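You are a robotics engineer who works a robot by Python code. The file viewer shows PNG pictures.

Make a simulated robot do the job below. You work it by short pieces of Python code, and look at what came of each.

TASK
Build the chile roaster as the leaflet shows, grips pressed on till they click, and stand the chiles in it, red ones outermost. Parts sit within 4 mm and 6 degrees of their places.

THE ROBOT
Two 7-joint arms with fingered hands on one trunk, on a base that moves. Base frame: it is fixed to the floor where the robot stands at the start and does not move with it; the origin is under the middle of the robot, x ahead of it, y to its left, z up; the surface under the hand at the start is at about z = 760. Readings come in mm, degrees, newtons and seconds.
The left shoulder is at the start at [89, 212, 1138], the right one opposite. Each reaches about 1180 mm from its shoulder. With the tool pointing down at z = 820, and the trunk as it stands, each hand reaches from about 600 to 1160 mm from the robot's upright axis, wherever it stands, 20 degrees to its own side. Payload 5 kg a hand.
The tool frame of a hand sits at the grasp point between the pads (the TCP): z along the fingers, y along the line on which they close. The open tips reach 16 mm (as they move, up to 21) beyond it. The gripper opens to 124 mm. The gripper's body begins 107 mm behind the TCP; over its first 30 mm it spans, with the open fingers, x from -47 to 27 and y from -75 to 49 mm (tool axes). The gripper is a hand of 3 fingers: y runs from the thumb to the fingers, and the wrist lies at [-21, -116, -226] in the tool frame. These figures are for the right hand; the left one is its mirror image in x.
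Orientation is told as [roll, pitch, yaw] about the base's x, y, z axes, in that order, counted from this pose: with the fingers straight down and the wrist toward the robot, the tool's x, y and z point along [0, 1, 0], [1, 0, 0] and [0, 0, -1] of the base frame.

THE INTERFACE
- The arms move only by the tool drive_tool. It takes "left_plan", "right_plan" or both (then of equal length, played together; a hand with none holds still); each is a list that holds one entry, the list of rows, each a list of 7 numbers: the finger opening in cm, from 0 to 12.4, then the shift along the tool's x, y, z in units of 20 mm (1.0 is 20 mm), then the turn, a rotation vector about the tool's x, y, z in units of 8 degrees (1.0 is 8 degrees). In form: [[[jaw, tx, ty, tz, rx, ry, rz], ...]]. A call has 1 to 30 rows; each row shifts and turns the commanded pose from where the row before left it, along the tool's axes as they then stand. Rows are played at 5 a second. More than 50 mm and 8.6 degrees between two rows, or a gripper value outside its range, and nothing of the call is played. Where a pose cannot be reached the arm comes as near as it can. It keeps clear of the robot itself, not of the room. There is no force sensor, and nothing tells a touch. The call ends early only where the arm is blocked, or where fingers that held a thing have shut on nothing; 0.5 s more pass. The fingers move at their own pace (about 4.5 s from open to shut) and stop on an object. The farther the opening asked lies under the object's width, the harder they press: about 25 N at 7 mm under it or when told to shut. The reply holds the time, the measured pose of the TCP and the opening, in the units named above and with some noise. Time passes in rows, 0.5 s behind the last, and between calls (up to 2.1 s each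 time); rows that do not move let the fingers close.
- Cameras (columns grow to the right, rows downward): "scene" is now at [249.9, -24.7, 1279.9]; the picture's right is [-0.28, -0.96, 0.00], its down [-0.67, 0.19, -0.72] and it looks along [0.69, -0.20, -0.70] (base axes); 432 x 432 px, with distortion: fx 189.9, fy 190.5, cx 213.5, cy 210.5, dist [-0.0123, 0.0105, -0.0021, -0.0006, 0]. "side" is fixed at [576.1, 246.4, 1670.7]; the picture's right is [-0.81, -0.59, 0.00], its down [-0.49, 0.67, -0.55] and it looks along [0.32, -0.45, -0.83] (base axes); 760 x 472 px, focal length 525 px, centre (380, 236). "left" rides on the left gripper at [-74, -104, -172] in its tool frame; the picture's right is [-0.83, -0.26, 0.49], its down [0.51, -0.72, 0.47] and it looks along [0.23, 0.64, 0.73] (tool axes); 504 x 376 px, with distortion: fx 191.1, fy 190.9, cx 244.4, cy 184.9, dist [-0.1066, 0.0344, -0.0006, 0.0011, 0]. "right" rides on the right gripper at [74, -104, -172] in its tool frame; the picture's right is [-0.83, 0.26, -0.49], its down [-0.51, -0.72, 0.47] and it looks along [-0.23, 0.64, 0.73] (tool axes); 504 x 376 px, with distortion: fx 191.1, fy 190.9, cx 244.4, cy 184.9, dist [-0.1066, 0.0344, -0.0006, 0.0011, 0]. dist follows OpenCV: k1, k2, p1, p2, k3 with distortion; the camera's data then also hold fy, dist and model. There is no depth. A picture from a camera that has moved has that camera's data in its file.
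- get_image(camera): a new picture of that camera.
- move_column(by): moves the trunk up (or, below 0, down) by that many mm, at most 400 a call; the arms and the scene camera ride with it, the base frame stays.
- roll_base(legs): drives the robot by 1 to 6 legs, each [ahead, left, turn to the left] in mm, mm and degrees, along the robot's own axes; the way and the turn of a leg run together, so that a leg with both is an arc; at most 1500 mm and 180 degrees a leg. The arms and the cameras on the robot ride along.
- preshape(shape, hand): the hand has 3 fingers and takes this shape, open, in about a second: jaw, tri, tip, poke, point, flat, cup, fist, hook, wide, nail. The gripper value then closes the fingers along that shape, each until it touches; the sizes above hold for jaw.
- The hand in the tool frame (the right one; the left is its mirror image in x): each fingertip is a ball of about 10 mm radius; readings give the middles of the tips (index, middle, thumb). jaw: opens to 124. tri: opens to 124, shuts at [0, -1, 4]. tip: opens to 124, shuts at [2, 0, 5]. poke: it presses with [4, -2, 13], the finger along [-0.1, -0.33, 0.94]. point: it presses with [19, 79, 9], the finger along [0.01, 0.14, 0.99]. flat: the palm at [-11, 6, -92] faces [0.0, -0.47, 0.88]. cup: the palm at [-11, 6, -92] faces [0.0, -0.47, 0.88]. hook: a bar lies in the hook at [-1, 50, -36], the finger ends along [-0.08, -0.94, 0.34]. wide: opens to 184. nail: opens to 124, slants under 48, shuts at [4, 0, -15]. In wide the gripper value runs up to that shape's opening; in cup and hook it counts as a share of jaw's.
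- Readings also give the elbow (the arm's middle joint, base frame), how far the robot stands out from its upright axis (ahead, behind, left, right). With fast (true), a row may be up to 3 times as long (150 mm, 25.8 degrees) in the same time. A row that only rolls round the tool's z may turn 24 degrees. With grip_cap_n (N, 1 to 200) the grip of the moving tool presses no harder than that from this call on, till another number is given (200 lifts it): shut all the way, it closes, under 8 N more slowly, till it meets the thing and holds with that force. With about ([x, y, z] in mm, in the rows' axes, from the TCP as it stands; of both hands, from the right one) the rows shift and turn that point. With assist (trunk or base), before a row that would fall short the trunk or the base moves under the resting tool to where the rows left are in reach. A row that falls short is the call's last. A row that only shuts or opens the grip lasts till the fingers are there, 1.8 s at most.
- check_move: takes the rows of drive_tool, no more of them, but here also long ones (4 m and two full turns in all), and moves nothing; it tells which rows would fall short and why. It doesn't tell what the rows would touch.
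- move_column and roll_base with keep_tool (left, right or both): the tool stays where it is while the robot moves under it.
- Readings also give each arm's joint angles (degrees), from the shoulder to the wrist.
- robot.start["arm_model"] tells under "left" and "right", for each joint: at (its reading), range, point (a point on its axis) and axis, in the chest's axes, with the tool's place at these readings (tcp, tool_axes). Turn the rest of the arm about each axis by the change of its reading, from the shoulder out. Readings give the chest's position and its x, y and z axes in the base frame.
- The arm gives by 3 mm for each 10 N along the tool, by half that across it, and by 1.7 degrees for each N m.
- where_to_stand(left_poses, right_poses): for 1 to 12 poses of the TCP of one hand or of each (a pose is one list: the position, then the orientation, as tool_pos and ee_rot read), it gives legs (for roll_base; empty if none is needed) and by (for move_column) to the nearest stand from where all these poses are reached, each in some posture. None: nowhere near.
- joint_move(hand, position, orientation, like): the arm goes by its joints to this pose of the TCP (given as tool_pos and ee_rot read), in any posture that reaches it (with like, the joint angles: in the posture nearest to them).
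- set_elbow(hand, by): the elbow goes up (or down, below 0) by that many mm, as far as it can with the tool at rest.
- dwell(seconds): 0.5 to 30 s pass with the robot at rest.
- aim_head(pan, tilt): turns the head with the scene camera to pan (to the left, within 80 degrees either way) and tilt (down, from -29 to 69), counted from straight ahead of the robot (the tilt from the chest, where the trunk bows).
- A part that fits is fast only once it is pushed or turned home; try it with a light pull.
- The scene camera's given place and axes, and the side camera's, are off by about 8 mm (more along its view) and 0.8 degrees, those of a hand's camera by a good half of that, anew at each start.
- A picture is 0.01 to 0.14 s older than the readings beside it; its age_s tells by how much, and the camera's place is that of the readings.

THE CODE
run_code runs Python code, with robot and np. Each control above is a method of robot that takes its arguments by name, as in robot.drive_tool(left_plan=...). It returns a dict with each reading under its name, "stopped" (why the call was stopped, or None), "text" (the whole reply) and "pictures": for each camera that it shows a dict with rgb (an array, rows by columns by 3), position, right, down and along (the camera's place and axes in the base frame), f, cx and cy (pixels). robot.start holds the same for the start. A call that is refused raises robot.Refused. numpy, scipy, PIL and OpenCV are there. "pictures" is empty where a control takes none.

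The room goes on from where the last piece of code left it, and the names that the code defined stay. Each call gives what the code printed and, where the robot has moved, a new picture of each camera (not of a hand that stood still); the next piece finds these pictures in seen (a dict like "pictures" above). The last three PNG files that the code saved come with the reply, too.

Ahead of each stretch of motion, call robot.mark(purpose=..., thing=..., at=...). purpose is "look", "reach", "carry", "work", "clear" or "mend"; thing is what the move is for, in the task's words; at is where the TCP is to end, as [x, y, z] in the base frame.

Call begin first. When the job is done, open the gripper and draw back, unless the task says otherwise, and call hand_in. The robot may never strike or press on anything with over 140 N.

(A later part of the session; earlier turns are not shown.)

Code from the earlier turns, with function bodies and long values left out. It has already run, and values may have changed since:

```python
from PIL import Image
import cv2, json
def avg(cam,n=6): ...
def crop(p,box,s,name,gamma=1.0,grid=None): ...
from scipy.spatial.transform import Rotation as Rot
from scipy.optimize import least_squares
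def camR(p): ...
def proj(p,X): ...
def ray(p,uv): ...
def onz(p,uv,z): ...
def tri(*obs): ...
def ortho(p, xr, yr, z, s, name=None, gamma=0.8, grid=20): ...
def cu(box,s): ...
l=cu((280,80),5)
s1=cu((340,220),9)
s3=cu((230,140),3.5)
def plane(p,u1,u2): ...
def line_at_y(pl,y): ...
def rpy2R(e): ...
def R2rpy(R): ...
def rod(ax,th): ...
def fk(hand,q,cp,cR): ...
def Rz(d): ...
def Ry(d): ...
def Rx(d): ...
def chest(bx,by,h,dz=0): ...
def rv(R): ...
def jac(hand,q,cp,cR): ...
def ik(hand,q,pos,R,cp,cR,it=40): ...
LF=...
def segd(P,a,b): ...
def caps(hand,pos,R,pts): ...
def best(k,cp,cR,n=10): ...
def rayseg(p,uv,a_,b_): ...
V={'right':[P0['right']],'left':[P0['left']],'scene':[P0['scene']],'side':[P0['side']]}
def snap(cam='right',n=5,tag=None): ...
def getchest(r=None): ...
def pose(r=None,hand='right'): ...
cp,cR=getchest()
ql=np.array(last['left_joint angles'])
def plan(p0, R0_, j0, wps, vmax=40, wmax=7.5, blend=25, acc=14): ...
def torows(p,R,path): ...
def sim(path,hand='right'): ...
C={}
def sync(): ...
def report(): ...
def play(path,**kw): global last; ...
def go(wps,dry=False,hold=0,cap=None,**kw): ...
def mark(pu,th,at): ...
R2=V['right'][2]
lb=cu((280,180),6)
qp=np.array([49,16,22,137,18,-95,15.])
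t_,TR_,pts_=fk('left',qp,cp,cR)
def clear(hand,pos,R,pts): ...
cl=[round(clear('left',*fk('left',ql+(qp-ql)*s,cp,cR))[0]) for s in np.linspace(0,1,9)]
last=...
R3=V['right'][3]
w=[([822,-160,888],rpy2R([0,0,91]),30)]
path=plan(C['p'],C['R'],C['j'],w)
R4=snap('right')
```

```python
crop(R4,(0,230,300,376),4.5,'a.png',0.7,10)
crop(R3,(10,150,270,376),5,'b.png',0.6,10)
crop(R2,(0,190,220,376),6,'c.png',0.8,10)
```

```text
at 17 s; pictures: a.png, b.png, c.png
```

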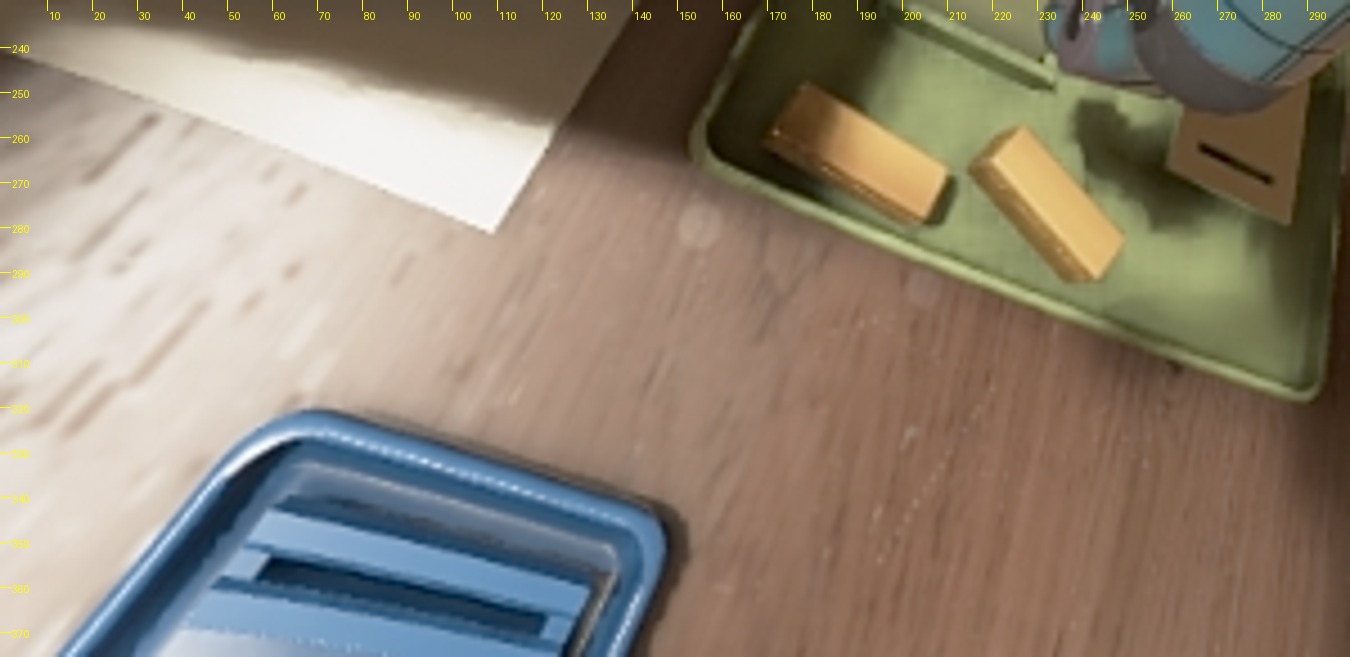

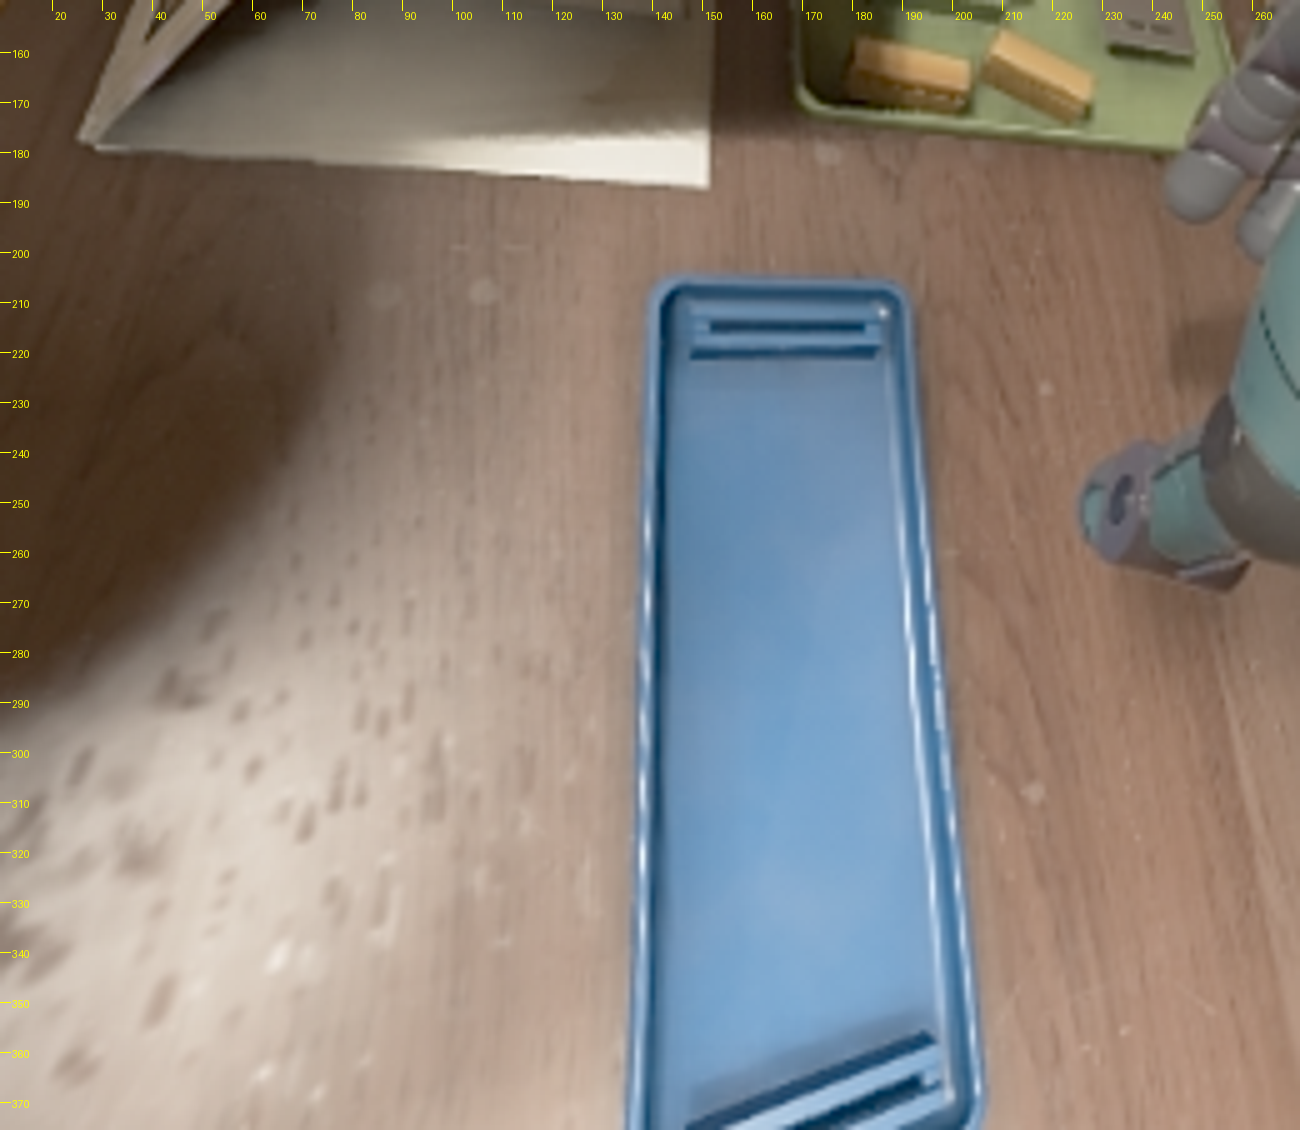

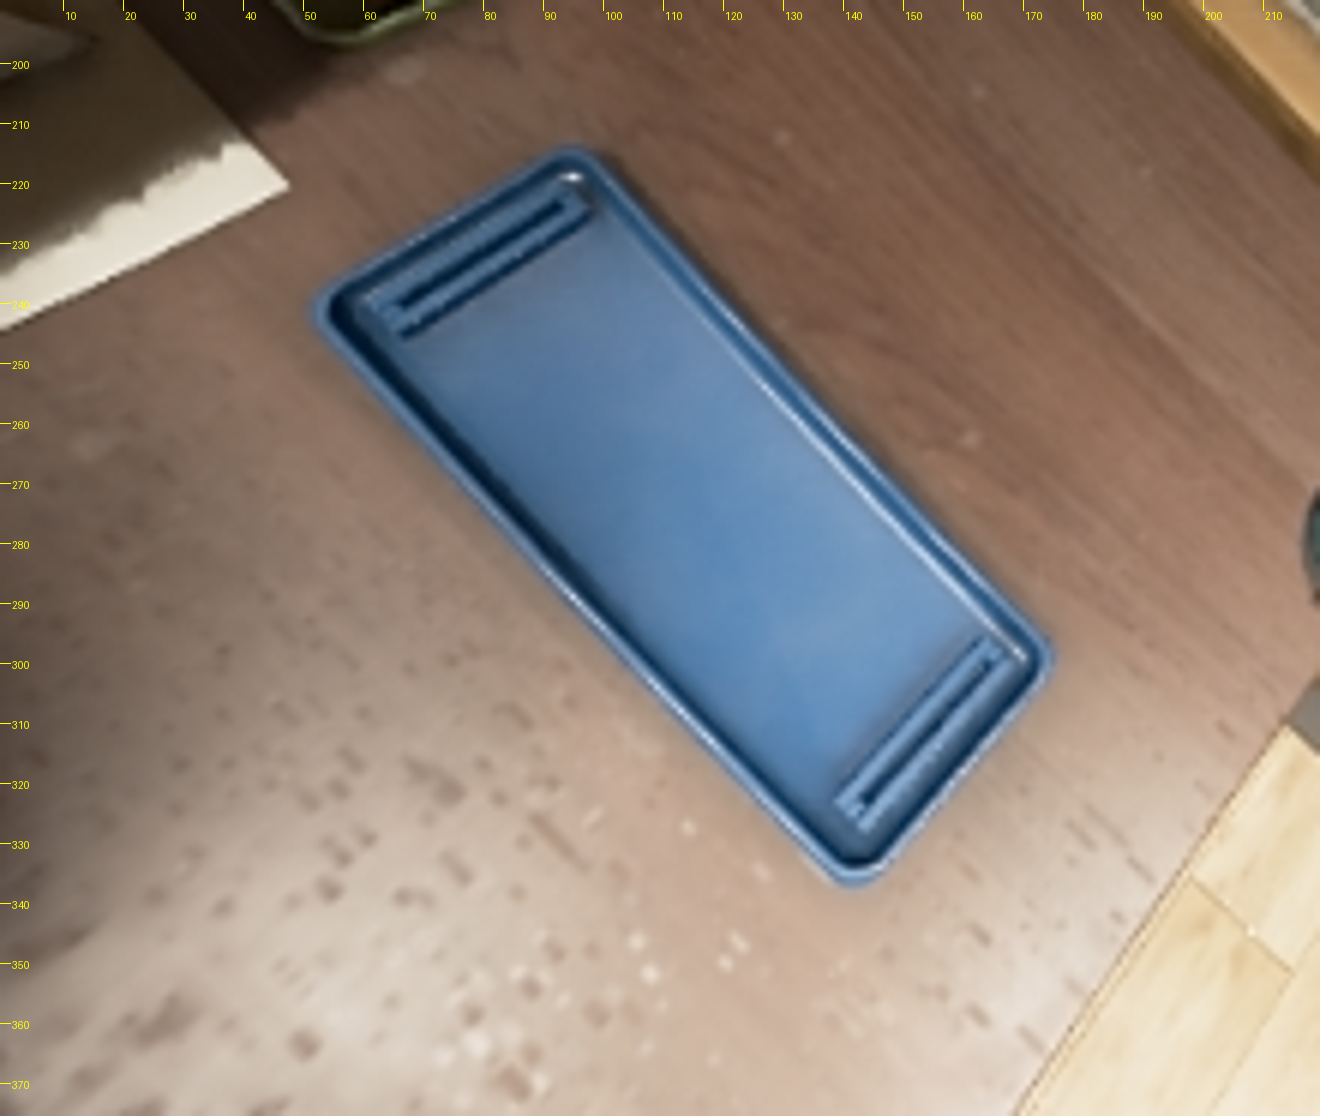

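```python
VW={'r0':V['right'][0],'r1':V['right'][1],'r2':V['right'][2],'r3':V['right'][3],'r4':V['right'][4],'s':V['side'][0],'l0':V['left'][0],'l2':V['left'][2]}
r1c=cu((60,80),4.5); r2a=cu((20,70),7); r2b=cu((0,190),6); r3a=cu((140,60),7); r3b=cu((10,150),5); r4a=cu((170,110),7); r4b=cu((0,230),4.5); r0a=cu((0,20),4)
OB={
'foot':dict(r0=r0a(684,685),r1=r1c(465,582),r2=r2b(290,186),r3=r3b(710,187),r4=r4b(494,233)),
'leafTR':dict(r0=r0a(788,403),r1=r1c(520,412)),
'leafBR':dict(r0=r0a(493,1005),r1=r1c(289,888),r3=r3b(93,149)),
'spot':dict(r2=r2b(405,71),r3=r3b(828,154),r4=r4b(697,226),s=s1(955,492)),
'spot2':dict(r2=r2b(782,137),r3=r3b(1046,388),r4=r4b(878,516)),
'spot3':dict(r2=r2b(970,438),r3=r3b(1033,791)),
'spot4':dict(r2=r2b(85,443),r3=r3b(483,292),r1=r1c(476,724),r0=r0a(680,882)),
'rNR':dict(r2=r2a(606,570),r3=r3a(642,690),r4=r4a(626,1100),s=s1(243,358),l0=l(810,236),l2=lb(845,308),r1=r1c(483,300)),
'rFR':dict(r2=r2a(727,518),r3=r3a(762,707),r4=r4a(818,1189),s=s1(38,238),l0=l(684,168),r1=r1c(520,258)),
'rNL':dict(r2=r2a(189,107),r3=r3a(560,230),s=s3(160,797),l0=l(198,588),l2=lb(106,382),r1=r1c(136,99)),
'rFL':dict(r2=r2a(352,91),r3=r3a(664,267),s=s3(78,741),l0=l(138,499),l2=lb(99,258),r1=r1c(192,64)),
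'rsR':dict(r2=r2a(643,522),r3=r3a(702,668),r4=r4a(733,1095),s=s1(105,337),l0=l(716,215),l2=lb(773,235),r1=r1c(484,268)),
'rsL':dict(r2=r2a(294,119),r3=r3a(620,264),s=s3(137,748),l0=l(194,525),l2=lb(128,313),r1=r1c(181,90)),
'BshN':dict(r2=r2a(182,585),r3=r3a(367,500),r4=r4a(292,738),s=s1(652,614),l2=lb(962,690)),
'BtabN':dict(r2=r2a(202,537),r3=r3a(413,464),r4=r4a(383,733),s=s1(607,548),l2=lb(951,635)),
'BtabF':dict(r2=r2a(325,494),r3=r3a(517,481),s=s1(460,462)),
'BshF':dict(r2=r2a(381,517),r3=r3a(530,531),s=s1(417,480)),
'AshN':dict(r2=r2a(91,486),r3=r3a(355,404),r4=r4a(362,573),s=s1(534,780),l2=lb(760,683),l0=l(1031,474)),
'AtabN':dict(r2=r2a(111,437),r3=r3a(404,370),r4=r4a(444,561),s=s1(487,710),l2=lb(750,636),l0=l(1010,417)),
'AtabF':dict(r2=r2a(246,404),r3=r3a(501,383),s=s1(340,624),l0=l(873,350)),
'slLN':dict(r2=r2b(397,307),r3=r3b(710,327),r4=r4b(263,567)),
'slLF':dict(r2=r2b(564,205),r3=r3b(865,327),r4=r4b(544,627)),
'slRF':dict(r2=r2b(993,660),r3=r3b(923,1077)),
}
TCPs={}
def corr(p,x):
    q=dict(p); M=camR(p); q['position']=np.asarray(p['position'])+x[:3]@M
    M2=Rot.from_rotvec(x[3:6],degrees=True).as_matrix().T@M; q['right'],q['down'],q['along']=M2; return q
def toolcam():
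    p=V['right'][4]; tp,tR=TCPs['r4']; q=dict(p); q['position']=tR.T@(p['position']-tp)
    for k in('right','down','along'): q[k]=tR.T@p[k]
    return q
TCPs['r4']=pose(); TC=toolcam(); print(TC['position'],camR(TC))
print('index',(proj(TC,[8.2,22.9,4.6])-[170,110])*7,'thumb',(proj(TC,[0,-23.6,3.3])-[170,110])*7,'mid',(proj(TC,[-15,23.8,2.8])-[170,110])*7)
def BA(fing=None):
    names=list(OB); vs=list(VW); X0=np.array([tri(*[(VW[v],uv) for v,uv in OB[n].items()])[0] for n in names])
    ci={'r':0,'s':1,'l':2}
    def unpack(x): return x[:18].reshape(3,6),x[18:18+6*len(vs)].reshape(-1,6),x[18+6*len(vs):].reshape(-1,3)
    def res(x,show=False):
        cc,vv,X=unpack(x); cams={v:corr(VW[v],cc[ci[v[0]]]+vv[i]) for i,v in enumerate(vs)}; out=[]
        for n,Xi in zip(names,X):
            rr={v:proj(cams[v],Xi)-uv for v,uv in OB[n].items()}
            if show: print(n,Xi,{v:e.round(1).tolist() for v,e in rr.items()})
            out+=[e/0.35 for e in rr.values()]
        sp=[X[i,2] for i,n in enumerate(names) if n.startswith('spot')]; out.append((np.array(sp)-np.mean(sp))/0.2)
        out+=[cc[0]/[3,3,3,.35,.35,.35],cc[2]/[3,3,3,.35,.35,.35],cc[1]/[6,6,10,.6,.6,.6],(vv/[.4,.4,.4,.06,.06,.06]).ravel()]
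        if fing:
            for Xf,uv,sg in fing: out.append((proj(corr(TC,cc[0]),Xf)-uv)/sg)
        return np.concatenate(out)
    so=least_squares(res,np.r_[np.zeros(18+6*len(vs)),X0.ravel()],loss='soft_l1',f_scale=2)
    res(so.x,True); cc,vv,X=unpack(so.x); sd=np.sqrt(np.diag(np.linalg.inv(so.jac.T@so.jac))); print(cc,'\nsd',sd[:6],'\n',vv)
    return cc,dict(zip(names,X))
CC,XP=BA()
q=corr(TC,CC[0]); print('index',(proj(q,[8.2,22.9,4.6])-[170,110])*7,'thumb',(proj(q,[0,-23.6,3.3])-[170,110])*7,'mid',(proj(q,[-15,23.8,2.8])-[170,110])*7)
```

```text
[  72.34 -104.45 -169.93] [[-0.83  0.26 -0.49]
 [-0.51 -0.72  0.47]
 [-0.23  0.64  0.73]]
index [525.31 660.28] thumb [493.27 930.03] mid [643.88 717.32]
foot [ 721.55 -268.31  766.52] {'r0': [0.1, 0.2], 'r1': [0.3, 0.3], 'r2': [0.1, -0.2], 'r3': [-0.1, -0.2], 'r4': [0.1, -0.1]}
leafTR [ 681.94 -267.81 1029.36] {'r0': [-0.2, -0.1], 'r1': [0.2, 0.1]}
leafBR [ 530.56 -273.33  763.33] {'r0': [-0.0, 0.4], 'r1': [0.1, -0.2], 'r3': [0.1, -0.2]}
spot [ 771.18 -243.99  755.53] {'r2': [0.7, 0.7], 'r3': [-0.4, 1.2], 'r4': [0.6, -0.2], 's': [0.2, 1.7]}
spot2 [ 870.72 -320.35  755.29] {'r2': [-5.4, -9.1], 'r3': [-0.4, -12.3], 'r4': [0.1, 24.1]}
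spot3 [ 844.41 -508.18  755.41] {'r2': [0.3, 0.1], 'r3': [-0.1, -0.2]}
spot4 [ 645.   -314.09  755.38] {'r2': [0.3, 0.1], 'r3': [-0.4, -0.4], 'r1': [-1.7, 1.0], 'r0': [2.0, -10.9]}
rNR [ 912.03 -168.15  781.81] {'r2': [-0.9, 0.3], 'r3': [-0.2, -0.3], 'r4': [0.2, 0.8], 's': [-0.0, 0.2], 'l0': [0.1, 0.0], 'l2': [-0.1, -0.4], 'r1': [-0.1, 0.0]}
rFR [ 968.57 -166.64  782.18] {'r2': [0.2, 0.0], 'r3': [0.5, 0.1], 'r4': [-1.2, -0.2], 's': [-0.1, -0.4], 'l0': [0.1, 0.0], 'r1': [-0.2, -0.8]}
rNL [906.41 102.05 782.03] {'r2': [0.4, -0.0], 'r3': [0.4, -0.2], 's': [0.5, 0.7], 'l0': [0.2, -0.2], 'l2': [0.0, -0.4], 'r1': [-0.3, -0.1]}
rFL [962.8  103.9  780.02] {'r2': [0.1, 0.3], 'r3': [-0.0, -0.2], 's': [-0.0, -0.3], 'l0': [-0.2, 0.0], 'l2': [-0.3, 0.5], 'r1': [0.0, 0.1]}
rsR [ 939.25 -154.46  783.96] {'r2': [0.3, -0.3], 'r3': [-0.3, -0.0], 'r4': [-0.1, -0.1], 's': [0.1, -0.3], 'l0': [-0.1, 0.3], 'l2': [0.0, 0.1], 'r1': [0.4, -0.3]}
rsL [934.72  89.67 782.46] {'r2': [0.1, 0.0], 'r3': [-0.2, -0.2], 's': [-0.0, -0.0], 'l0': [-0.3, -0.1], 'l2': [0.3, 0.3], 'r1': [0.1, -0.1]}
BshN [ 792.17 -148.75  827.  ] {'r2': [-0.2, 0.1], 'r3': [-0.4, -0.0], 'r4': [0.1, 0.1], 's': [0.2, -0.2], 'l2': [-0.1, -0.3]}
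BtabN [ 803.82 -146.91  844.62] {'r2': [0.3, -0.3], 'r3': [0.4, 0.5], 'r4': [-0.3, -0.5], 's': [-0.2, -0.1], 'l2': [0.0, 0.3]}
BtabF [ 838.   -144.84  846.12] {'r2': [-0.2, -0.3], 'r3': [0.0, 0.4], 's': [0.0, -0.0]}
BshF [ 850.08 -145.67  826.27] {'r2': [-0.5, 0.1], 'r3': [-0.2, 0.2], 's': [-0.4, -0.4]}
AshN [ 790.67 -104.48  826.36] {'r2': [-0.2, 0.4], 'r3': [0.3, -0.1], 'r4': [0.2, -0.0], 's': [0.0, -0.2], 'l2': [0.1, -0.2], 'l0': [-0.0, 0.4]}
AtabN [ 801.99 -103.09  844.33] {'r2': [0.1, 0.1], 'r3': [0.3, 0.1], 'r4': [0.0, -0.3], 's': [-0.1, 0.2], 'l2': [0.3, 0.0], 'l0': [-0.0, 0.1]}
AtabF [ 836.26 -101.13  844.32] {'r2': [-0.7, -0.1], 'r3': [0.0, 1.5], 's': [-0.2, 0.2], 'l0': [-0.0, -0.4]}
slLN [ 723.67 -335.17  783.45] {'r2': [0.1, -0.2], 'r3': [0.1, 0.1], 'r4': [-0.1, -0.1]}
slLF [ 781.76 -333.63  782.96] {'r2': [-0.5, -0.0], 'r3': [0.4, 0.4], 'r4': [-0.0, -0.0]}
slRF [ 792.36 -579.11  773.23] {'r2': [0.0, 0.2], 'r3': [0.1, -0.1]}
[[  0.74   0.67 -13.31  -0.81  -0.54   0.06]
 [ -1.9    0.44  -4.07   0.11  -0.04  -0.31]
 [  2.58   0.83   4.59  -0.25  -0.66  -0.23]] 
sd [1.63 1.72 2.32 0.16 0.13 0.12] 
 [[ 0.28 -0.11  0.07  0.03  0.07 -0.02]
 [-0.01  0.02 -0.17  0.02 -0.04  0.01]
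 [-0.24  0.02 -0.12 -0.01 -0.03 -0.03]
 [-0.12  0.21  0.31 -0.03 -0.01  0.03]
 [ 0.11 -0.13 -0.18 -0.03  0.01  0.01]
 [-0.01  0.   -0.01  0.   -0.   -0.  ]
 [-0.13  0.15  0.07 -0.01 -0.03  0.04]
 [ 0.18 -0.14 -0.01  0.01  0.01 -0.05]]
index [533.7  629.88] thumb [503.34 880.52] mid [645.85 683.96]
at 17 s; pictures: none, as the robot has not moved
```

```python
for i in range(3):
    g=robot.get_image(camera='right'); print({k:v for k,v in g.items() if k!='pictures'},g['pictures']['right']['position'],g['pictures']['right']['along'])
print(last['text'])
del OB['spot2']['r4'],OB['spot4']['r0']
CC,XP=BA()
q=corr(TC,CC[0]); print('index',(proj(q,[8.2,22.9,4.6])-[170,110])*7,'thumb',(proj(q,[0,-23.6,3.3])-[170,110])*7,'mid',(proj(q,[-15,23.8,2.8])-[170,110])*7)
```

```text
{'stopped': None, 'text': 'taken', 'taken': ''} [ 750.5 -264.6 1057.9] [ 0.22  0.64 -0.73]
{'stopped': None, 'text': 'taken', 'taken': ''} [ 750.5 -264.6 1057.9] [ 0.22  0.64 -0.73]
{'stopped': None, 'text': 'taken', 'taken': ''} [ 750.5 -264.6 1057.9] [ 0.22  0.64 -0.73]
time_s: 16.9
left_tool_pos: [625.9, 191.4, 1141.0]
left_ee_rot: [-16.0, -30.3, 45.0]
left_opening: 123.5
left_shape: jaw
left_fingertips: [[-9.0, 70.5, 4.1], [15.2, 71.6, 5.1], [0.2, -71.5, 2.0]]
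left_joint angles: [8.6, 89.6, 18.3, 137.3, 26.0, -59.6, 90.4]
left_elbow: [5.7, 262.3, 1253.8]
right_tool_pos: [821.3, -158.9, 888.1]
right_ee_rot: [-0.1, 0.0, 91.0]
right_opening: 30.0
right_shape: jaw
right_fingertips: [[8.2, 22.9, 4.6], [-15.0, 23.8, 2.8], [0.0, -23.6, 3.3]]
right_joint angles: [-52.5, 146.3, 55.9, 101.8, 102.4, -24.7, -11.2]
right_elbow: [780.9, -659.5, 1323.9]
right joints allow a turn about the tool's z of: [0.0, -30.0]
trunk travel left (down, up): [-449.0, 114.0]
robot x, y, heading: [169.8, -418.0, 21.9]
stands out: [754.0, 260.0, 772.0, 546.0]
chest position: [214.9, -398.2, 1265.8]
chest axes: [[0.8367, 0.3359, -0.4326], [-0.3726, 0.928, -0.0002], [0.4014, 0.1613, 0.9016]]
head pan, tilt: [-16.0, 44.3]
foot [ 722.09 -268.56  764.96] {'r0': [0.2, -0.0], 'r1': [0.1, 0.3], 'r2': [0.2, -0.2], 'r3': [-0.3, -0.1], 'r4': [0.1, -0.1]}
leafTR [ 683.08 -268.   1026.32] {'r0': [-0.1, -0.0], 'r1': [0.1, 0.0]}
leafBR [ 530.8  -273.67  761.19] {'r0': [0.2, 0.1], 'r1': [-0.2, -0.1], 'r3': [0.0, -0.0]}
spot [ 770.98 -245.76  763.06] {'r2': [-0.1, -0.1], 'r3': [-0.0, -0.1], 'r4': [0.3, 0.3], 's': [0.4, 0.3]}
spot2 [ 865.23 -352.73  763.06] {'r2': [0.0, -0.1], 'r3': [-0.1, 0.0]}
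spot3 [ 842.48 -507.88  763.05] {'r2': [-0.1, 0.2], 'r3': [0.2, -0.1]}
spot4 [ 647.18 -317.67  763.06] {'r2': [0.3, 0.1], 'r3': [-0.2, -0.5], 'r1': [0.0, 0.2]}
rNR [ 911.64 -169.58  783.1 ] {'r2': [-1.0, 0.3], 'r3': [-0.3, -0.4], 'r4': [0.4, 1.0], 's': [-0.1, 0.3], 'l0': [0.1, 0.0], 'l2': [-0.1, -0.3], 'r1': [-0.0, 0.1]}
rFR [ 968.01 -167.83  783.63] {'r2': [0.1, 0.0], 'r3': [0.4, -0.0], 'r4': [-0.8, -0.1], 's': [-0.2, -0.2], 'l0': [0.1, 0.0], 'r1': [-0.2, -0.7]}
rNL [906.14 100.44 783.07] {'r2': [0.4, -0.0], 'r3': [0.3, -0.2], 's': [0.5, 0.6], 'l0': [0.1, -0.2], 'l2': [-0.0, -0.4], 'r1': [-0.3, -0.1]}
rFL [962.39 102.33 781.18] {'r2': [0.0, 0.3], 'r3': [-0.1, -0.1], 's': [-0.1, -0.4], 'l0': [-0.2, -0.0], 'l2': [-0.3, 0.5], 'r1': [0.0, 0.1]}
rsR [ 938.74 -155.82  785.22] {'r2': [0.2, -0.3], 'r3': [-0.4, -0.1], 'r4': [0.2, 0.1], 's': [0.2, -0.1], 'l0': [-0.1, 0.3], 'l2': [-0.0, 0.3], 'r1': [0.4, -0.2]}
rsL [934.38  88.1  783.54] {'r2': [0.0, 0.1], 'r3': [-0.3, -0.1], 's': [-0.1, -0.1], 'l0': [-0.3, -0.1], 'l2': [0.2, 0.3], 'r1': [0.1, -0.1]}
BshN [ 792.21 -150.49  828.12] {'r2': [-0.3, 0.1], 'r3': [-0.4, -0.1], 'r4': [0.0, 0.1], 's': [0.2, -0.2], 'l2': [-0.1, -0.4]}
BtabN [ 803.83 -148.66  845.59] {'r2': [0.4, -0.3], 'r3': [0.4, 0.4], 'r4': [-0.3, -0.5], 's': [-0.2, -0.1], 'l2': [0.1, 0.2]}
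BtabF [ 837.92 -146.58  847.17] {'r2': [-0.1, -0.4], 'r3': [0.0, 0.4], 's': [0.1, 0.0]}
BshF [ 849.97 -147.41  827.41] {'r2': [-0.5, 0.1], 'r3': [-0.2, 0.2], 's': [-0.4, -0.3]}
AshN [ 790.68 -106.29  827.3 ] {'r2': [-0.2, 0.4], 'r3': [0.3, -0.1], 'r4': [0.1, -0.1], 's': [-0.0, -0.2], 'l2': [0.2, -0.2], 'l0': [-0.0, 0.3]}
AtabN [ 801.99 -104.9   845.18] {'r2': [0.1, 0.1], 'r3': [0.2, 0.1], 'r4': [-0.0, -0.4], 's': [-0.1, 0.2], 'l2': [0.4, 0.0], 'l0': [-0.0, 0.1]}
AtabF [ 836.21 -102.84  845.26] {'r2': [-0.6, -0.2], 'r3': [0.0, 1.5], 's': [-0.1, 0.3], 'l0': [-0.0, -0.4]}
slLN [ 724.29 -335.41  781.89] {'r2': [0.2, -0.2], 'r3': [0.0, 0.0], 'r4': [-0.1, -0.1]}
slLF [ 782.35 -333.83  781.55] {'r2': [-0.4, -0.1], 'r3': [0.2, 0.3], 'r4': [0.0, -0.0]}
slRF [ 792.79 -579.08  773.5 ] {'r2': [0.0, 0.2], 'r3': [0.1, -0.1]}
[[  0.18   2.69 -12.93  -0.64  -0.46   0.09]
 [ -3.79  -0.55  -4.99   0.15   0.12  -0.44]
 [  3.24  -0.63   3.48  -0.33  -0.62  -0.23]] 
sd [1.62 1.75 2.29 0.15 0.13 0.12] 
 [[ 0.16  0.04  0.05 -0.    0.03 -0.02]
 [ 0.03 -0.05 -0.16  0.03 -0.02  0.01]
 [-0.29  0.   -0.11 -0.01 -0.05 -0.02]
 [ 0.08  0.17  0.21 -0.03  0.01  0.  ]
 [ 0.01 -0.11 -0.08 -0.01  0.01  0.01]
 [-0.02 -0.   -0.01  0.    0.   -0.  ]
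 [-0.13  0.07  0.09 -0.   -0.03  0.03]
 [ 0.19 -0.08 -0.04 -0.01  0.01 -0.04]]
index [534.86 622.68] thumb [504.95 872.76] mid [647.2  677.04]
at 17 s; pictures: none, as the robot has not moved
```

```python
for rr in (robot.start,last):
    tp,tR=pose(rr); p=rr['pictures']['right']; print(tR.T@(np.array(p['position'])-tp),(camR(p)@tR).round(4).tolist(),p['position'],p.get('age_s'))
print(seen['right']['position'] if 'right' in seen else seen.keys())
print(robot.get_image(camera='right')['pictures']['right']['position'])
print(fk('right',last['right_joint angles'],*getchest())[0])
print(robot.check_move(right_plan=[[[3,0,0,0,0,0,0]]])['text'])
A_=np.asarray(last['pictures']['right']['rgb'],np.float32).mean(2); B_=R4['rgb'].astype(np.float32).mean(2)
for bx in [(160,235,256,299),(30,312,158,376),(200,120,264,184)]:
    print(cv2.phaseCorrelate(A_[bx[1]:bx[3],bx[0]:bx[2]].copy(),B_[bx[1]:bx[3],bx[0]:bx[2]].copy(),cv2.createHanningWindow((bx[2]-bx[0],bx[3]-bx[1]),cv2.CV_32F)))
for X in ([830,-200,790],[750,-334,780],[800,20,780]): print(proj(R4,X)-proj(last['pictures']['right'],X))
```

```text
[  72.8  -103.8  -171.61] [[-0.8316, 0.262, -0.4898], [-0.5053, -0.7228, 0.4713], [-0.2306, 0.6394, 0.7334]] [ 507.7 -303.9 1178.8] 0.027
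Traceback (most recent call last):
  File "code20", line 3, in <module>
    tp,tR=pose(rr); p=rr['pictures']['right']; print(tR.T@(np.array(p['position'])-tp),(camR(p)@tR).round(4).tolist(),p['position'],p.get('age_s'))
                      ~~~~~~~~~~~~~~^^^^^^^^^
KeyError: 'right'
at 17 s; pictures: none, as the robot has not moved
```

```python
print(robot.get_image(camera='right')['pictures']['right']['position'])
print(fk('right',last['right_joint angles'],*getchest())[0])
for i in range(3): print(robot.check_move(right_plan=[[[3,0,0,0,0,0,0]]])['text'])
tp,tR=pose(); print([tp+tR@np.array(t) for t in last['right_fingertips']])
for v,(p_,e_) in {'r0':([611.8,-377.0,1007.5],[-0.1,-0.1,0.0]),'r1':([612.0,-377.0,1124.9],[-0.1,-0.1,0.1]),'r2':([876.2,-539.0,1126.8],[0,-0.1,21.9]),'r3':([814.1,-400.6,966.2],[-0.2,0.3,62.0]),'r4':([821.3,-158.9,888.1],[-0.1,0,91.0])}.items():
    tR=rpy2R(e_); print(v,tR.T@(VW[v]['position']-p_),(camR(VW[v])@tR).round(4).tolist())
for v,(p_,e_) in {0:([807.4,198.2,1006.1],[-0.1,0,0.1]),1:([809.9,197.9,1123.0],[0,0.2,-0.1]),2:([844.2,68.9,1124.5],[0,0.1,22.0]),3:([626.1,191.2,1140.9],[-16,-30.3,45])}.items():
    tR=rpy2R(e_); print(v,tR.T@(V['left'][v]['position']-p_))
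print([p['position'] for p in V['scene']], [p['position'] for p in V['side']])
```

```text
[ 750.5 -264.6 1057.9]
[ 822.04 -158.29  887.99]
every row is in reach
right fingertips at the last pose, as now bent (base frame): [[813.0, -137.0, 883.0], [836.0, -135.0, 884.0], [822.0, -183.0, 885.0]]
every row is in reach
right fingertips at the last pose, as now bent (base frame): [[813.0, -137.0, 883.0], [836.0, -135.0, 884.0], [822.0, -183.0, 885.0]]
every row is in reach
right fingertips at the last pose, as now bent (base frame): [[813.0, -137.0, 883.0], [836.0, -135.0, 884.0], [822.0, -183.0, 885.0]]
[array([ 812.71, -136.15,  883.49]), array([ 835.89, -134.84,  885.33]), array([ 821.72, -182.5 ,  884.8 ])]
r0 [  72.8  -103.8  -171.61] [[-0.8316, 0.262, -0.4898], [-0.5053, -0.7228, 0.4713], [-0.2306, 0.6394, 0.7334]]
r1 [  73.08 -101.97 -171.71] [[-0.8312, 0.2617, -0.4906], [-0.5053, -0.7237, 0.47], [-0.232, 0.6385, 0.7337]]
r2 [  72.9  -103.83 -170.98] [[-0.8292, 0.2622, -0.4935], [-0.5083, -0.7209, 0.4711], [-0.2323, 0.6416, 0.731]]
r3 [  75.16 -103.58 -170.82] [[-0.8302, 0.2602, -0.4932], [-0.5067, -0.7213, 0.4723], [-0.2327, 0.6419, 0.7307]]
r4 [  72.34 -104.45 -169.93] [[-0.829, 0.264, -0.493], [-0.5091, -0.7211, 0.47], [-0.2313, 0.6406, 0.7322]]
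0 [ -73.62 -102.63 -170.47]
1 [ -74.48 -102.97 -172.64]
2 [ -74.55 -103.55 -171.82]
3 [ -72.84 -103.79 -170.65]
[array([ 249.9,  -24.7, 1279.9]), array([ 215.8,  -24.9, 1407.4]), array([ 376.8, -359.8, 1407.7]), array([ 377.8, -360.2, 1406.9]), array([ 377. , -360.5, 1408.8])] [array([ 576.1,  246.4, 1670.7]), array([ 576.1,  246.4, 1670.7]), array([ 576.1,  246.4, 1670.7]), array([ 576.1,  246.4, 1670.7]), array([ 576.1,  246.4, 1670.7])]
at 17 s; pictures: scene, side
```

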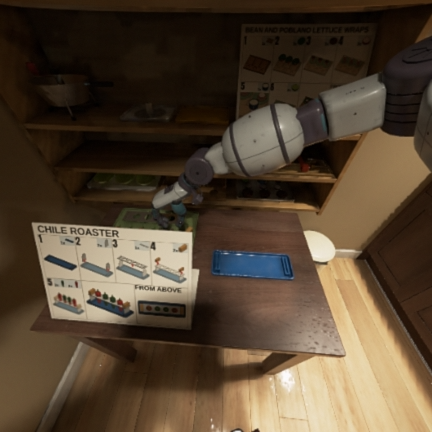

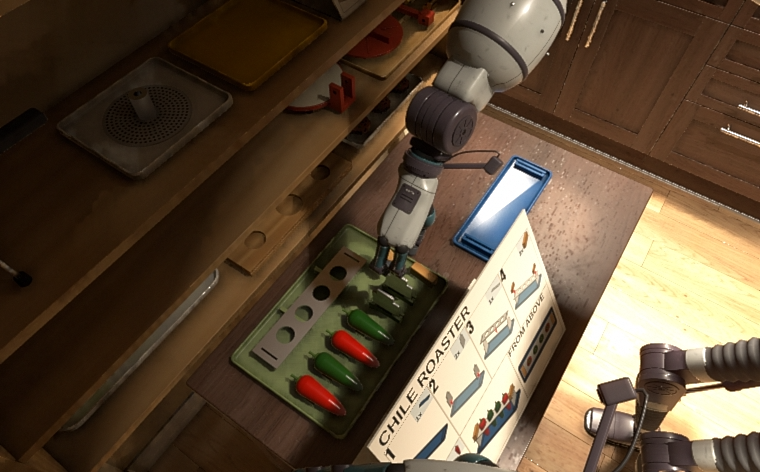

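```python
RD={'r0':([611.8,-377.0,1007.5],[-0.1,-0.1,0.0]),'r1':([612.0,-377.0,1124.9],[-0.1,-0.1,0.1]),'r2':([876.8,-539.7,1126.6],[0,-0.1,21.9]),'r3':([814.1,-400.6,966.2],[-0.2,0.3,62.0]),'r4':([821.5,-159.2,887.9],[-0.1,0,91.0])}
Mct=Rot.from_matrix([camR(VW[v])@rpy2R(e_) for v,(p_,e_) in RD.items()]).mean().as_matrix(); cpos=np.array([73.7,-103.6,-171.6])
TC=dict(R4); TC['position']=cpos; TC['right'],TC['down'],TC['along']=Mct
def fuse(p,tp,tR):
    R2_=Rot.from_matrix(camR(p).T@Mct).as_matrix(); R_=Rot.from_matrix([R2_,tR]).mean().as_matrix()
    return (np.asarray(tp)+p['position']-R_@cpos)/2,R_
def place(tc,rgb,tp,tR):
    q=dict(tc); q['rgb']=rgb; q['position']=tp+tR@tc['position']; q['right'],q['down'],q['along']=camR(tc)@tR.T; q['tp']=tp; q['tR']=tR; return q
for i in range(5):
    v='r%d'%i; p=V['right'][i]; VW[v]=place(TC,p['rgb'],*fuse(p,RD[v][0],rpy2R(RD[v][1])))
SAMEZ=[['spot','spot2','spot3','spot4'],['rNR','rFR','rNL','rFL'],['slLN','slLF','slRF'],['AshN','BshN','BshF'],['AtabN','AtabF','BtabN','BtabF']]
def BA(fing=None,show_=True):
    names=list(OB); vs=list(VW); X0=np.array([tri(*[(VW[v],uv) for v,uv in OB[n].items()])[0] for n in names])
    ci={'r':0,'s':1,'l':2}
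    def unpack(x): return x[:18].reshape(3,6),x[18:18+6*len(vs)].reshape(-1,6),x[18+6*len(vs):].reshape(-1,3)
    def res(x,show=False):
        cc,vv,X=unpack(x); cams={v:corr(VW[v],cc[ci[v[0]]]+vv[i]) for i,v in enumerate(vs)}; out=[]
        for n,Xi in zip(names,X):
            rr={v:proj(cams[v],Xi)-uv for v,uv in OB[n].items()}
            if show: print(n,Xi,{v:e.round(1).tolist() for v,e in rr.items() if abs(e).max()>0.55})
            out+=[e/0.35 for e in rr.values()]
        for g in SAMEZ:
            sp=np.array([X[names.index(n),2] for n in g]); out.append((sp-sp.mean())/0.2)
        out+=[cc[0]/[3,3,8,.4,.4,.4],cc[2]/[3,3,8,.4,.4,.4],cc[1]/[6,6,14,.6,.6,.6],(vv/[.5,.5,.5,.07,.07,.07]).ravel()]
        if fing:
            for Xf,uv,sg in fing: out.append((proj(corr(TC,cc[0]),Xf)-uv)/sg)
        return np.concatenate(out)
    so=least_squares(res,np.r_[np.zeros(18+6*len(vs)),X0.ravel()],loss='soft_l1',f_scale=2)
    res(so.x,show_); cc,vv,X=unpack(so.x); sd=np.sqrt(np.diag(np.linalg.inv(so.jac.T@so.jac))); print(cc,'\nsd',sd[:6])
    return cc,dict(zip(names,X)),{v:corr(VW[v],cc[ci[v[0]]]+vv[i]) for i,v in enumerate(vs)}
FING=[([8.2,22.9,4.6],r4a(528,626),0.6)]
CC,XP,CV=BA(FING); TCc=corr(TC,CC[0])
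from PIL import ImageDraw
def overlay(p,polys,name=None,s=8,box=None,gamma=0.7,pad=14,cols=None):
    UV=[]
    for pl_ in polys:
        pl_=np.asarray(pl_,float); pts=np.concatenate([pl_[i]+np.linspace(0,1,6)[:,None]*(pl_[i+1]-pl_[i]) for i in range(len(pl_)-1)]); UV.append(proj(p,pts))
    if box is None:
        A=np.concatenate(UV); box=(int(A[:,0].min()-pad),int(A[:,1].min()-pad),int(A[:,0].max()+pad),int(A[:,1].max()+pad))
    im=crop(p,box,s,None,gamma); d=ImageDraw.Draw(im)
    for i,uv in enumerate(UV): d.line([tuple(x) for x in (uv-box[:2])*s],fill=(cols[i] if cols else (255,0,255)),width=1)
    d.text((3,3),str(box[:2])+' x'+str(s),fill=(255,255,0))
    if name: im.save(name)
    return im
def hcat(ims,name):
    W=sum(i.width for i in ims); H=max(i.height for i in ims); o=Image.new('RGB',(W,H)); x=0
    for i in ims: o.paste(i,(x,0)); x+=i.width
    o.save(name)
def plate_poly(c,R,w=58,tw=34,h=62,th=18,off=0):
    # c: middle of the shoulder line
    P=np.array([[-w/2,-h],[-w/2,0],[-tw/2,0],[-tw/2,th],[tw/2,th],[tw/2,0],[w/2,0],[w/2,-h],[-w/2,-h]])
    return np.c_[P[:,0],np.full(len(P),off),P[:,1]]@R.T+c
cB=(XP['BshN']+XP['BshF']+XP['BtabN']+XP['BtabF'])/4-[0,0,9]; cA=(XP['AtabN']+XP['AtabF'])/2-[0,0,18]; print(cB,cA)
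pol=[plate_poly(c_,Rz(1.5),off=o) for c_ in(cA,cB) for o in(-1.5,1.5)]
hcat([overlay(CV[v],pol,s=9,pad=6) for v in('r3','r4')],'a.png'); hcat([overlay(CV[v],pol,s=8,pad=6) for v in('r2','s','l2')],'b.png')
```

```text
foot [ 722.56 -269.11  765.22] {}
leafTR [ 681.74 -268.88 1027.84] {}
leafBR [ 530.81 -274.73  761.55] {}
spot [ 771.62 -246.1   763.19] {}
spot2 [ 866.14 -353.45  763.2 ] {}
spot3 [ 843.33 -509.    763.2 ] {}
spot4 [ 647.56 -318.48  763.2 ] {'r3': [-0.2, -0.6]}
rNR [ 912.54 -169.68  783.8 ] {'r2': [-1.0, 0.3], 'r4': [0.5, 0.9]}
rFR [ 969.18 -168.06  783.84] {'r4': [-0.9, -0.0]}
rNL [906.94 100.81 783.85] {'s': [0.4, 0.8]}
rFL [962.71 102.26 783.74] {'s': [0.0, -0.6]}
rsR [ 939.74 -155.94  785.84] {}
rsL [935.06  88.28 784.95] {}
BshN [ 792.93 -150.52  828.19] {}
BtabN [ 804.56 -148.73  846.17] {'r4': [-0.4, -0.6]}
BtabF [ 838.87 -146.47  846.27] {'r3': [-0.2, 0.7]}
BshF [ 850.7  -147.56  828.14] {}
AshN [ 791.38 -106.27  828.13] {}
AtabN [ 802.68 -104.88  846.13] {}
AtabF [ 836.89 -102.81  846.17] {'r2': [-0.6, -0.3], 'r3': [0.0, 1.4]}
slLN [ 724.72 -336.21  781.62] {}
slLF [ 782.98 -334.55  781.61] {}
slRF [ 791.99 -578.31  781.59] {}
[[  1.08   4.44 -14.14  -0.45  -0.39   0.13]
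 [ -3.81  -0.39  -5.58   0.21   0.09  -0.38]
 [  2.85  -1.6    2.81  -0.31  -0.68  -0.21]] 
sd [0.81 0.97 1.55 0.15 0.13 0.12]
[ 821.76 -148.32  828.19] [ 819.79 -103.85  828.15]
at 17 s; pictures: a.png, b.png
```

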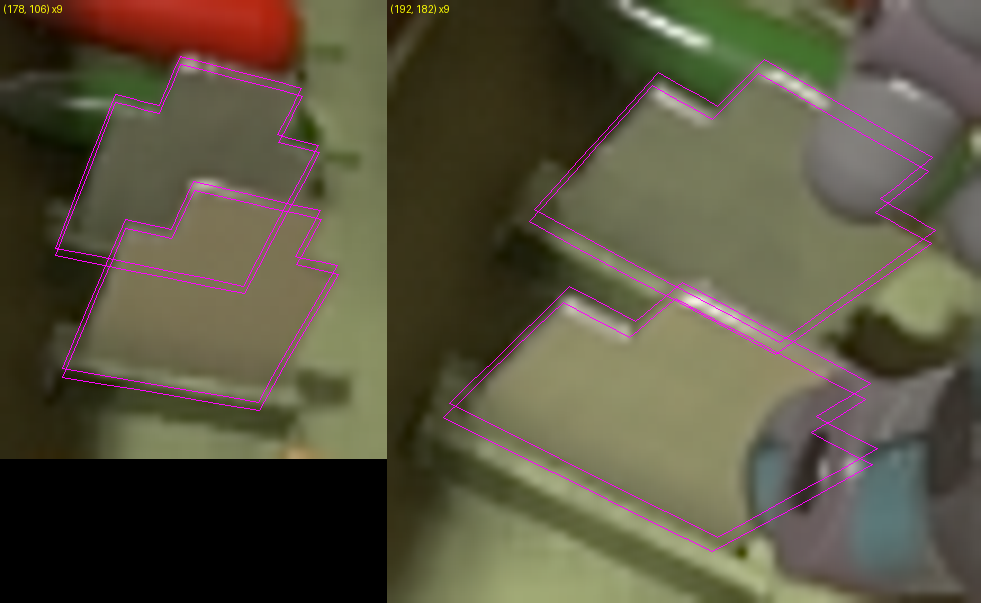

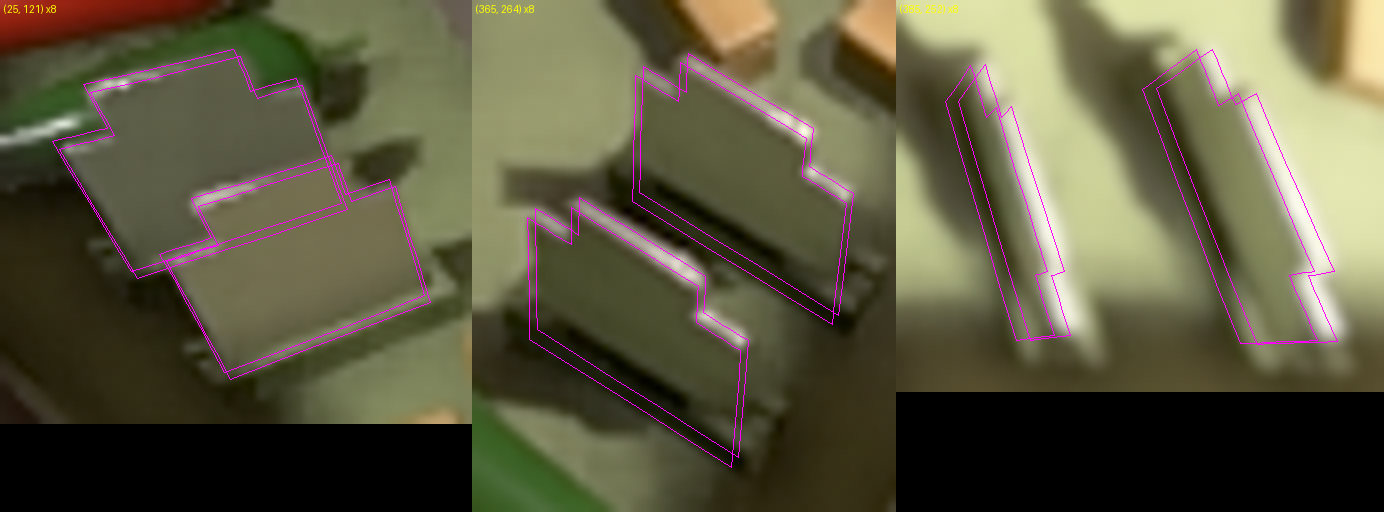

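```python
HV=[]
def est():
    tp,tR=pose(); return tp,tR
def look(n=5,tag=None):
    p=avg('right',n); tp,tR=fuse(p,*pose()); q=place(TCc,p['rgb'],tp,tR); q['tag']=tag; q['cmd']=(C['p'].copy(),C['R'].copy()); q['tips']=last['right_fingertips']; HV.append(q)
    print('view',len(HV)-1,tag,'tool',tp,R2rpy(tR),'minus cmd',tp-C['p']); return q
Rd=rpy2R([0,0,91.5])
w=[([822,-149,868],Rd,19),([822,-149,830],Rd,19)]
path=go(w,dry=True,vmax=12,acc=6,blend=8)
mark('reach','first end plate',w[-1][0])
play(path)
h=look(tag='at plate B open')
hcat([overlay(h,pol[2:],s=9,pad=12),crop(h,(200,180,270,260),9,None,0.7)],'a.png')
```

```text
sim rows 7 clear 40 cam-leaf margin 0 err 1.5 q [-61. 147.  60.  98.  96. -25. -11.] elbow [ 786. -650. 1266.]
every row is in reach
right fingertips at the last pose, as now bent (base frame): [[812.0, -126.0, 825.0], [835.0, -124.0, 826.0], [822.0, -172.0, 827.0]]
t 18.8 stopped None pos [ 822.  -148.7  830.1] rot [-0.1, -0.1, 91.6] open 19.2 | meas-cmd [-0.   0.3  0.1] [ 0.1 -0.1  0.1]
   q [-61.4, 146.6, 61.1, 98.3, 95.2, -25.8, -10.2] elbow [784.7, -653.2, 1260.3] chest [ 216.1 -399.6 1265.1] clear 45 cam-leaf tips [[8.6, 19.6, 5.0], [-15.6, 19.0, 4.7], [-0.2, -20.0, 3.3]]
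view 0 at plate B open tool [ 821.54 -148.97  830.21] [-0.11 -0.1  91.55] minus cmd [-0.46  0.03  0.21]
at 19 s; pictures: scene, right, side, a.png
```

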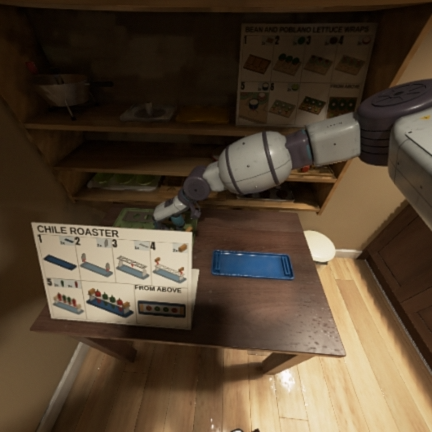

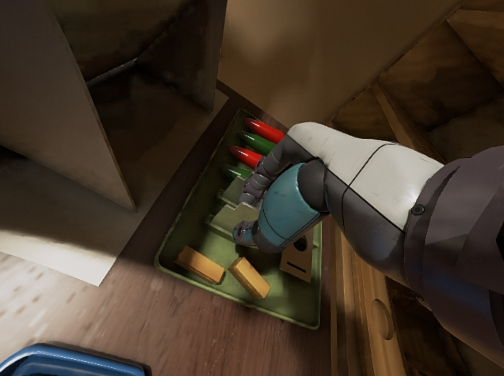

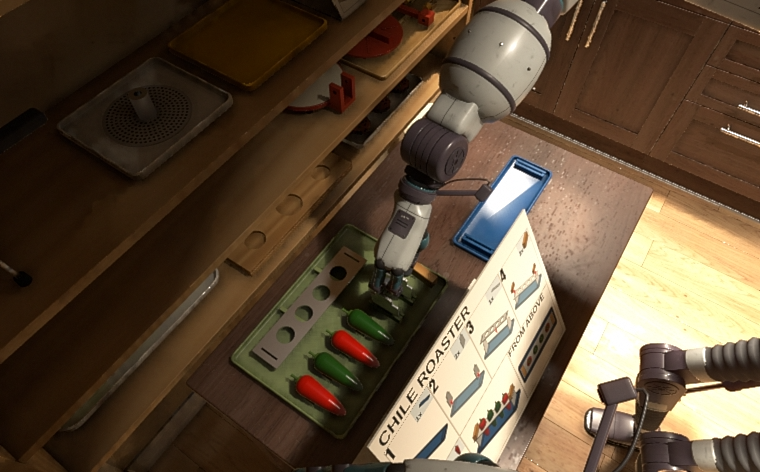

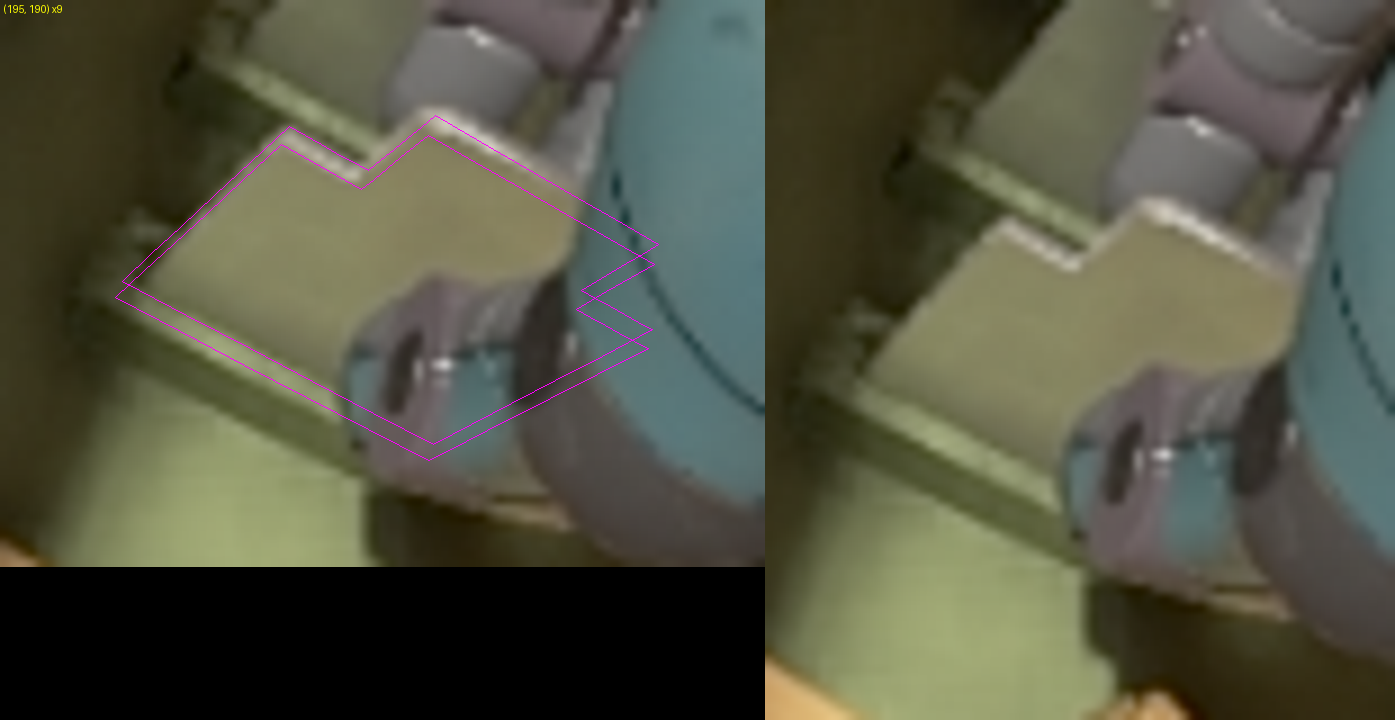

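```python
def grip(j,n=1,cap=None):
    play([(C['p'],C['R'],j)]*n,**({} if cap is None else {'grip_cap_n':cap}))
grip(0,2)
h1=look(tag='plate B gripped')
hcat([crop(HV[0],(200,190,270,255),10,None,0.7),crop(h1,(200,190,270,255),10,None,0.7)],'a.png')
```

```text
t 20.3 stopped None pos [ 822.6 -148.8  829.8] rot [-0.1, -0.1, 91.7] open 0.0 | meas-cmd [ 0.6  0.2 -0.2] [ 0.1 -0.1  0.2]
   q [-61.4, 146.6, 61.1, 98.2, 95.3, -25.8, -10.2] elbow [787.5, -653.0, 1259.3] chest [ 216.3 -399.2 1265.1] clear 46 cam-leaf tips [[8.1, 6.7, 5.1], [-15.3, 6.2, 4.6], [-0.6, -11.6, 3.1]]
view 1 plate B gripped tool [ 822.4  -148.95  829.83] [-0.09 -0.08 91.63] minus cmd [ 0.4   0.05 -0.17]
at 20 s; pictures: scene, right, side, a.png
```

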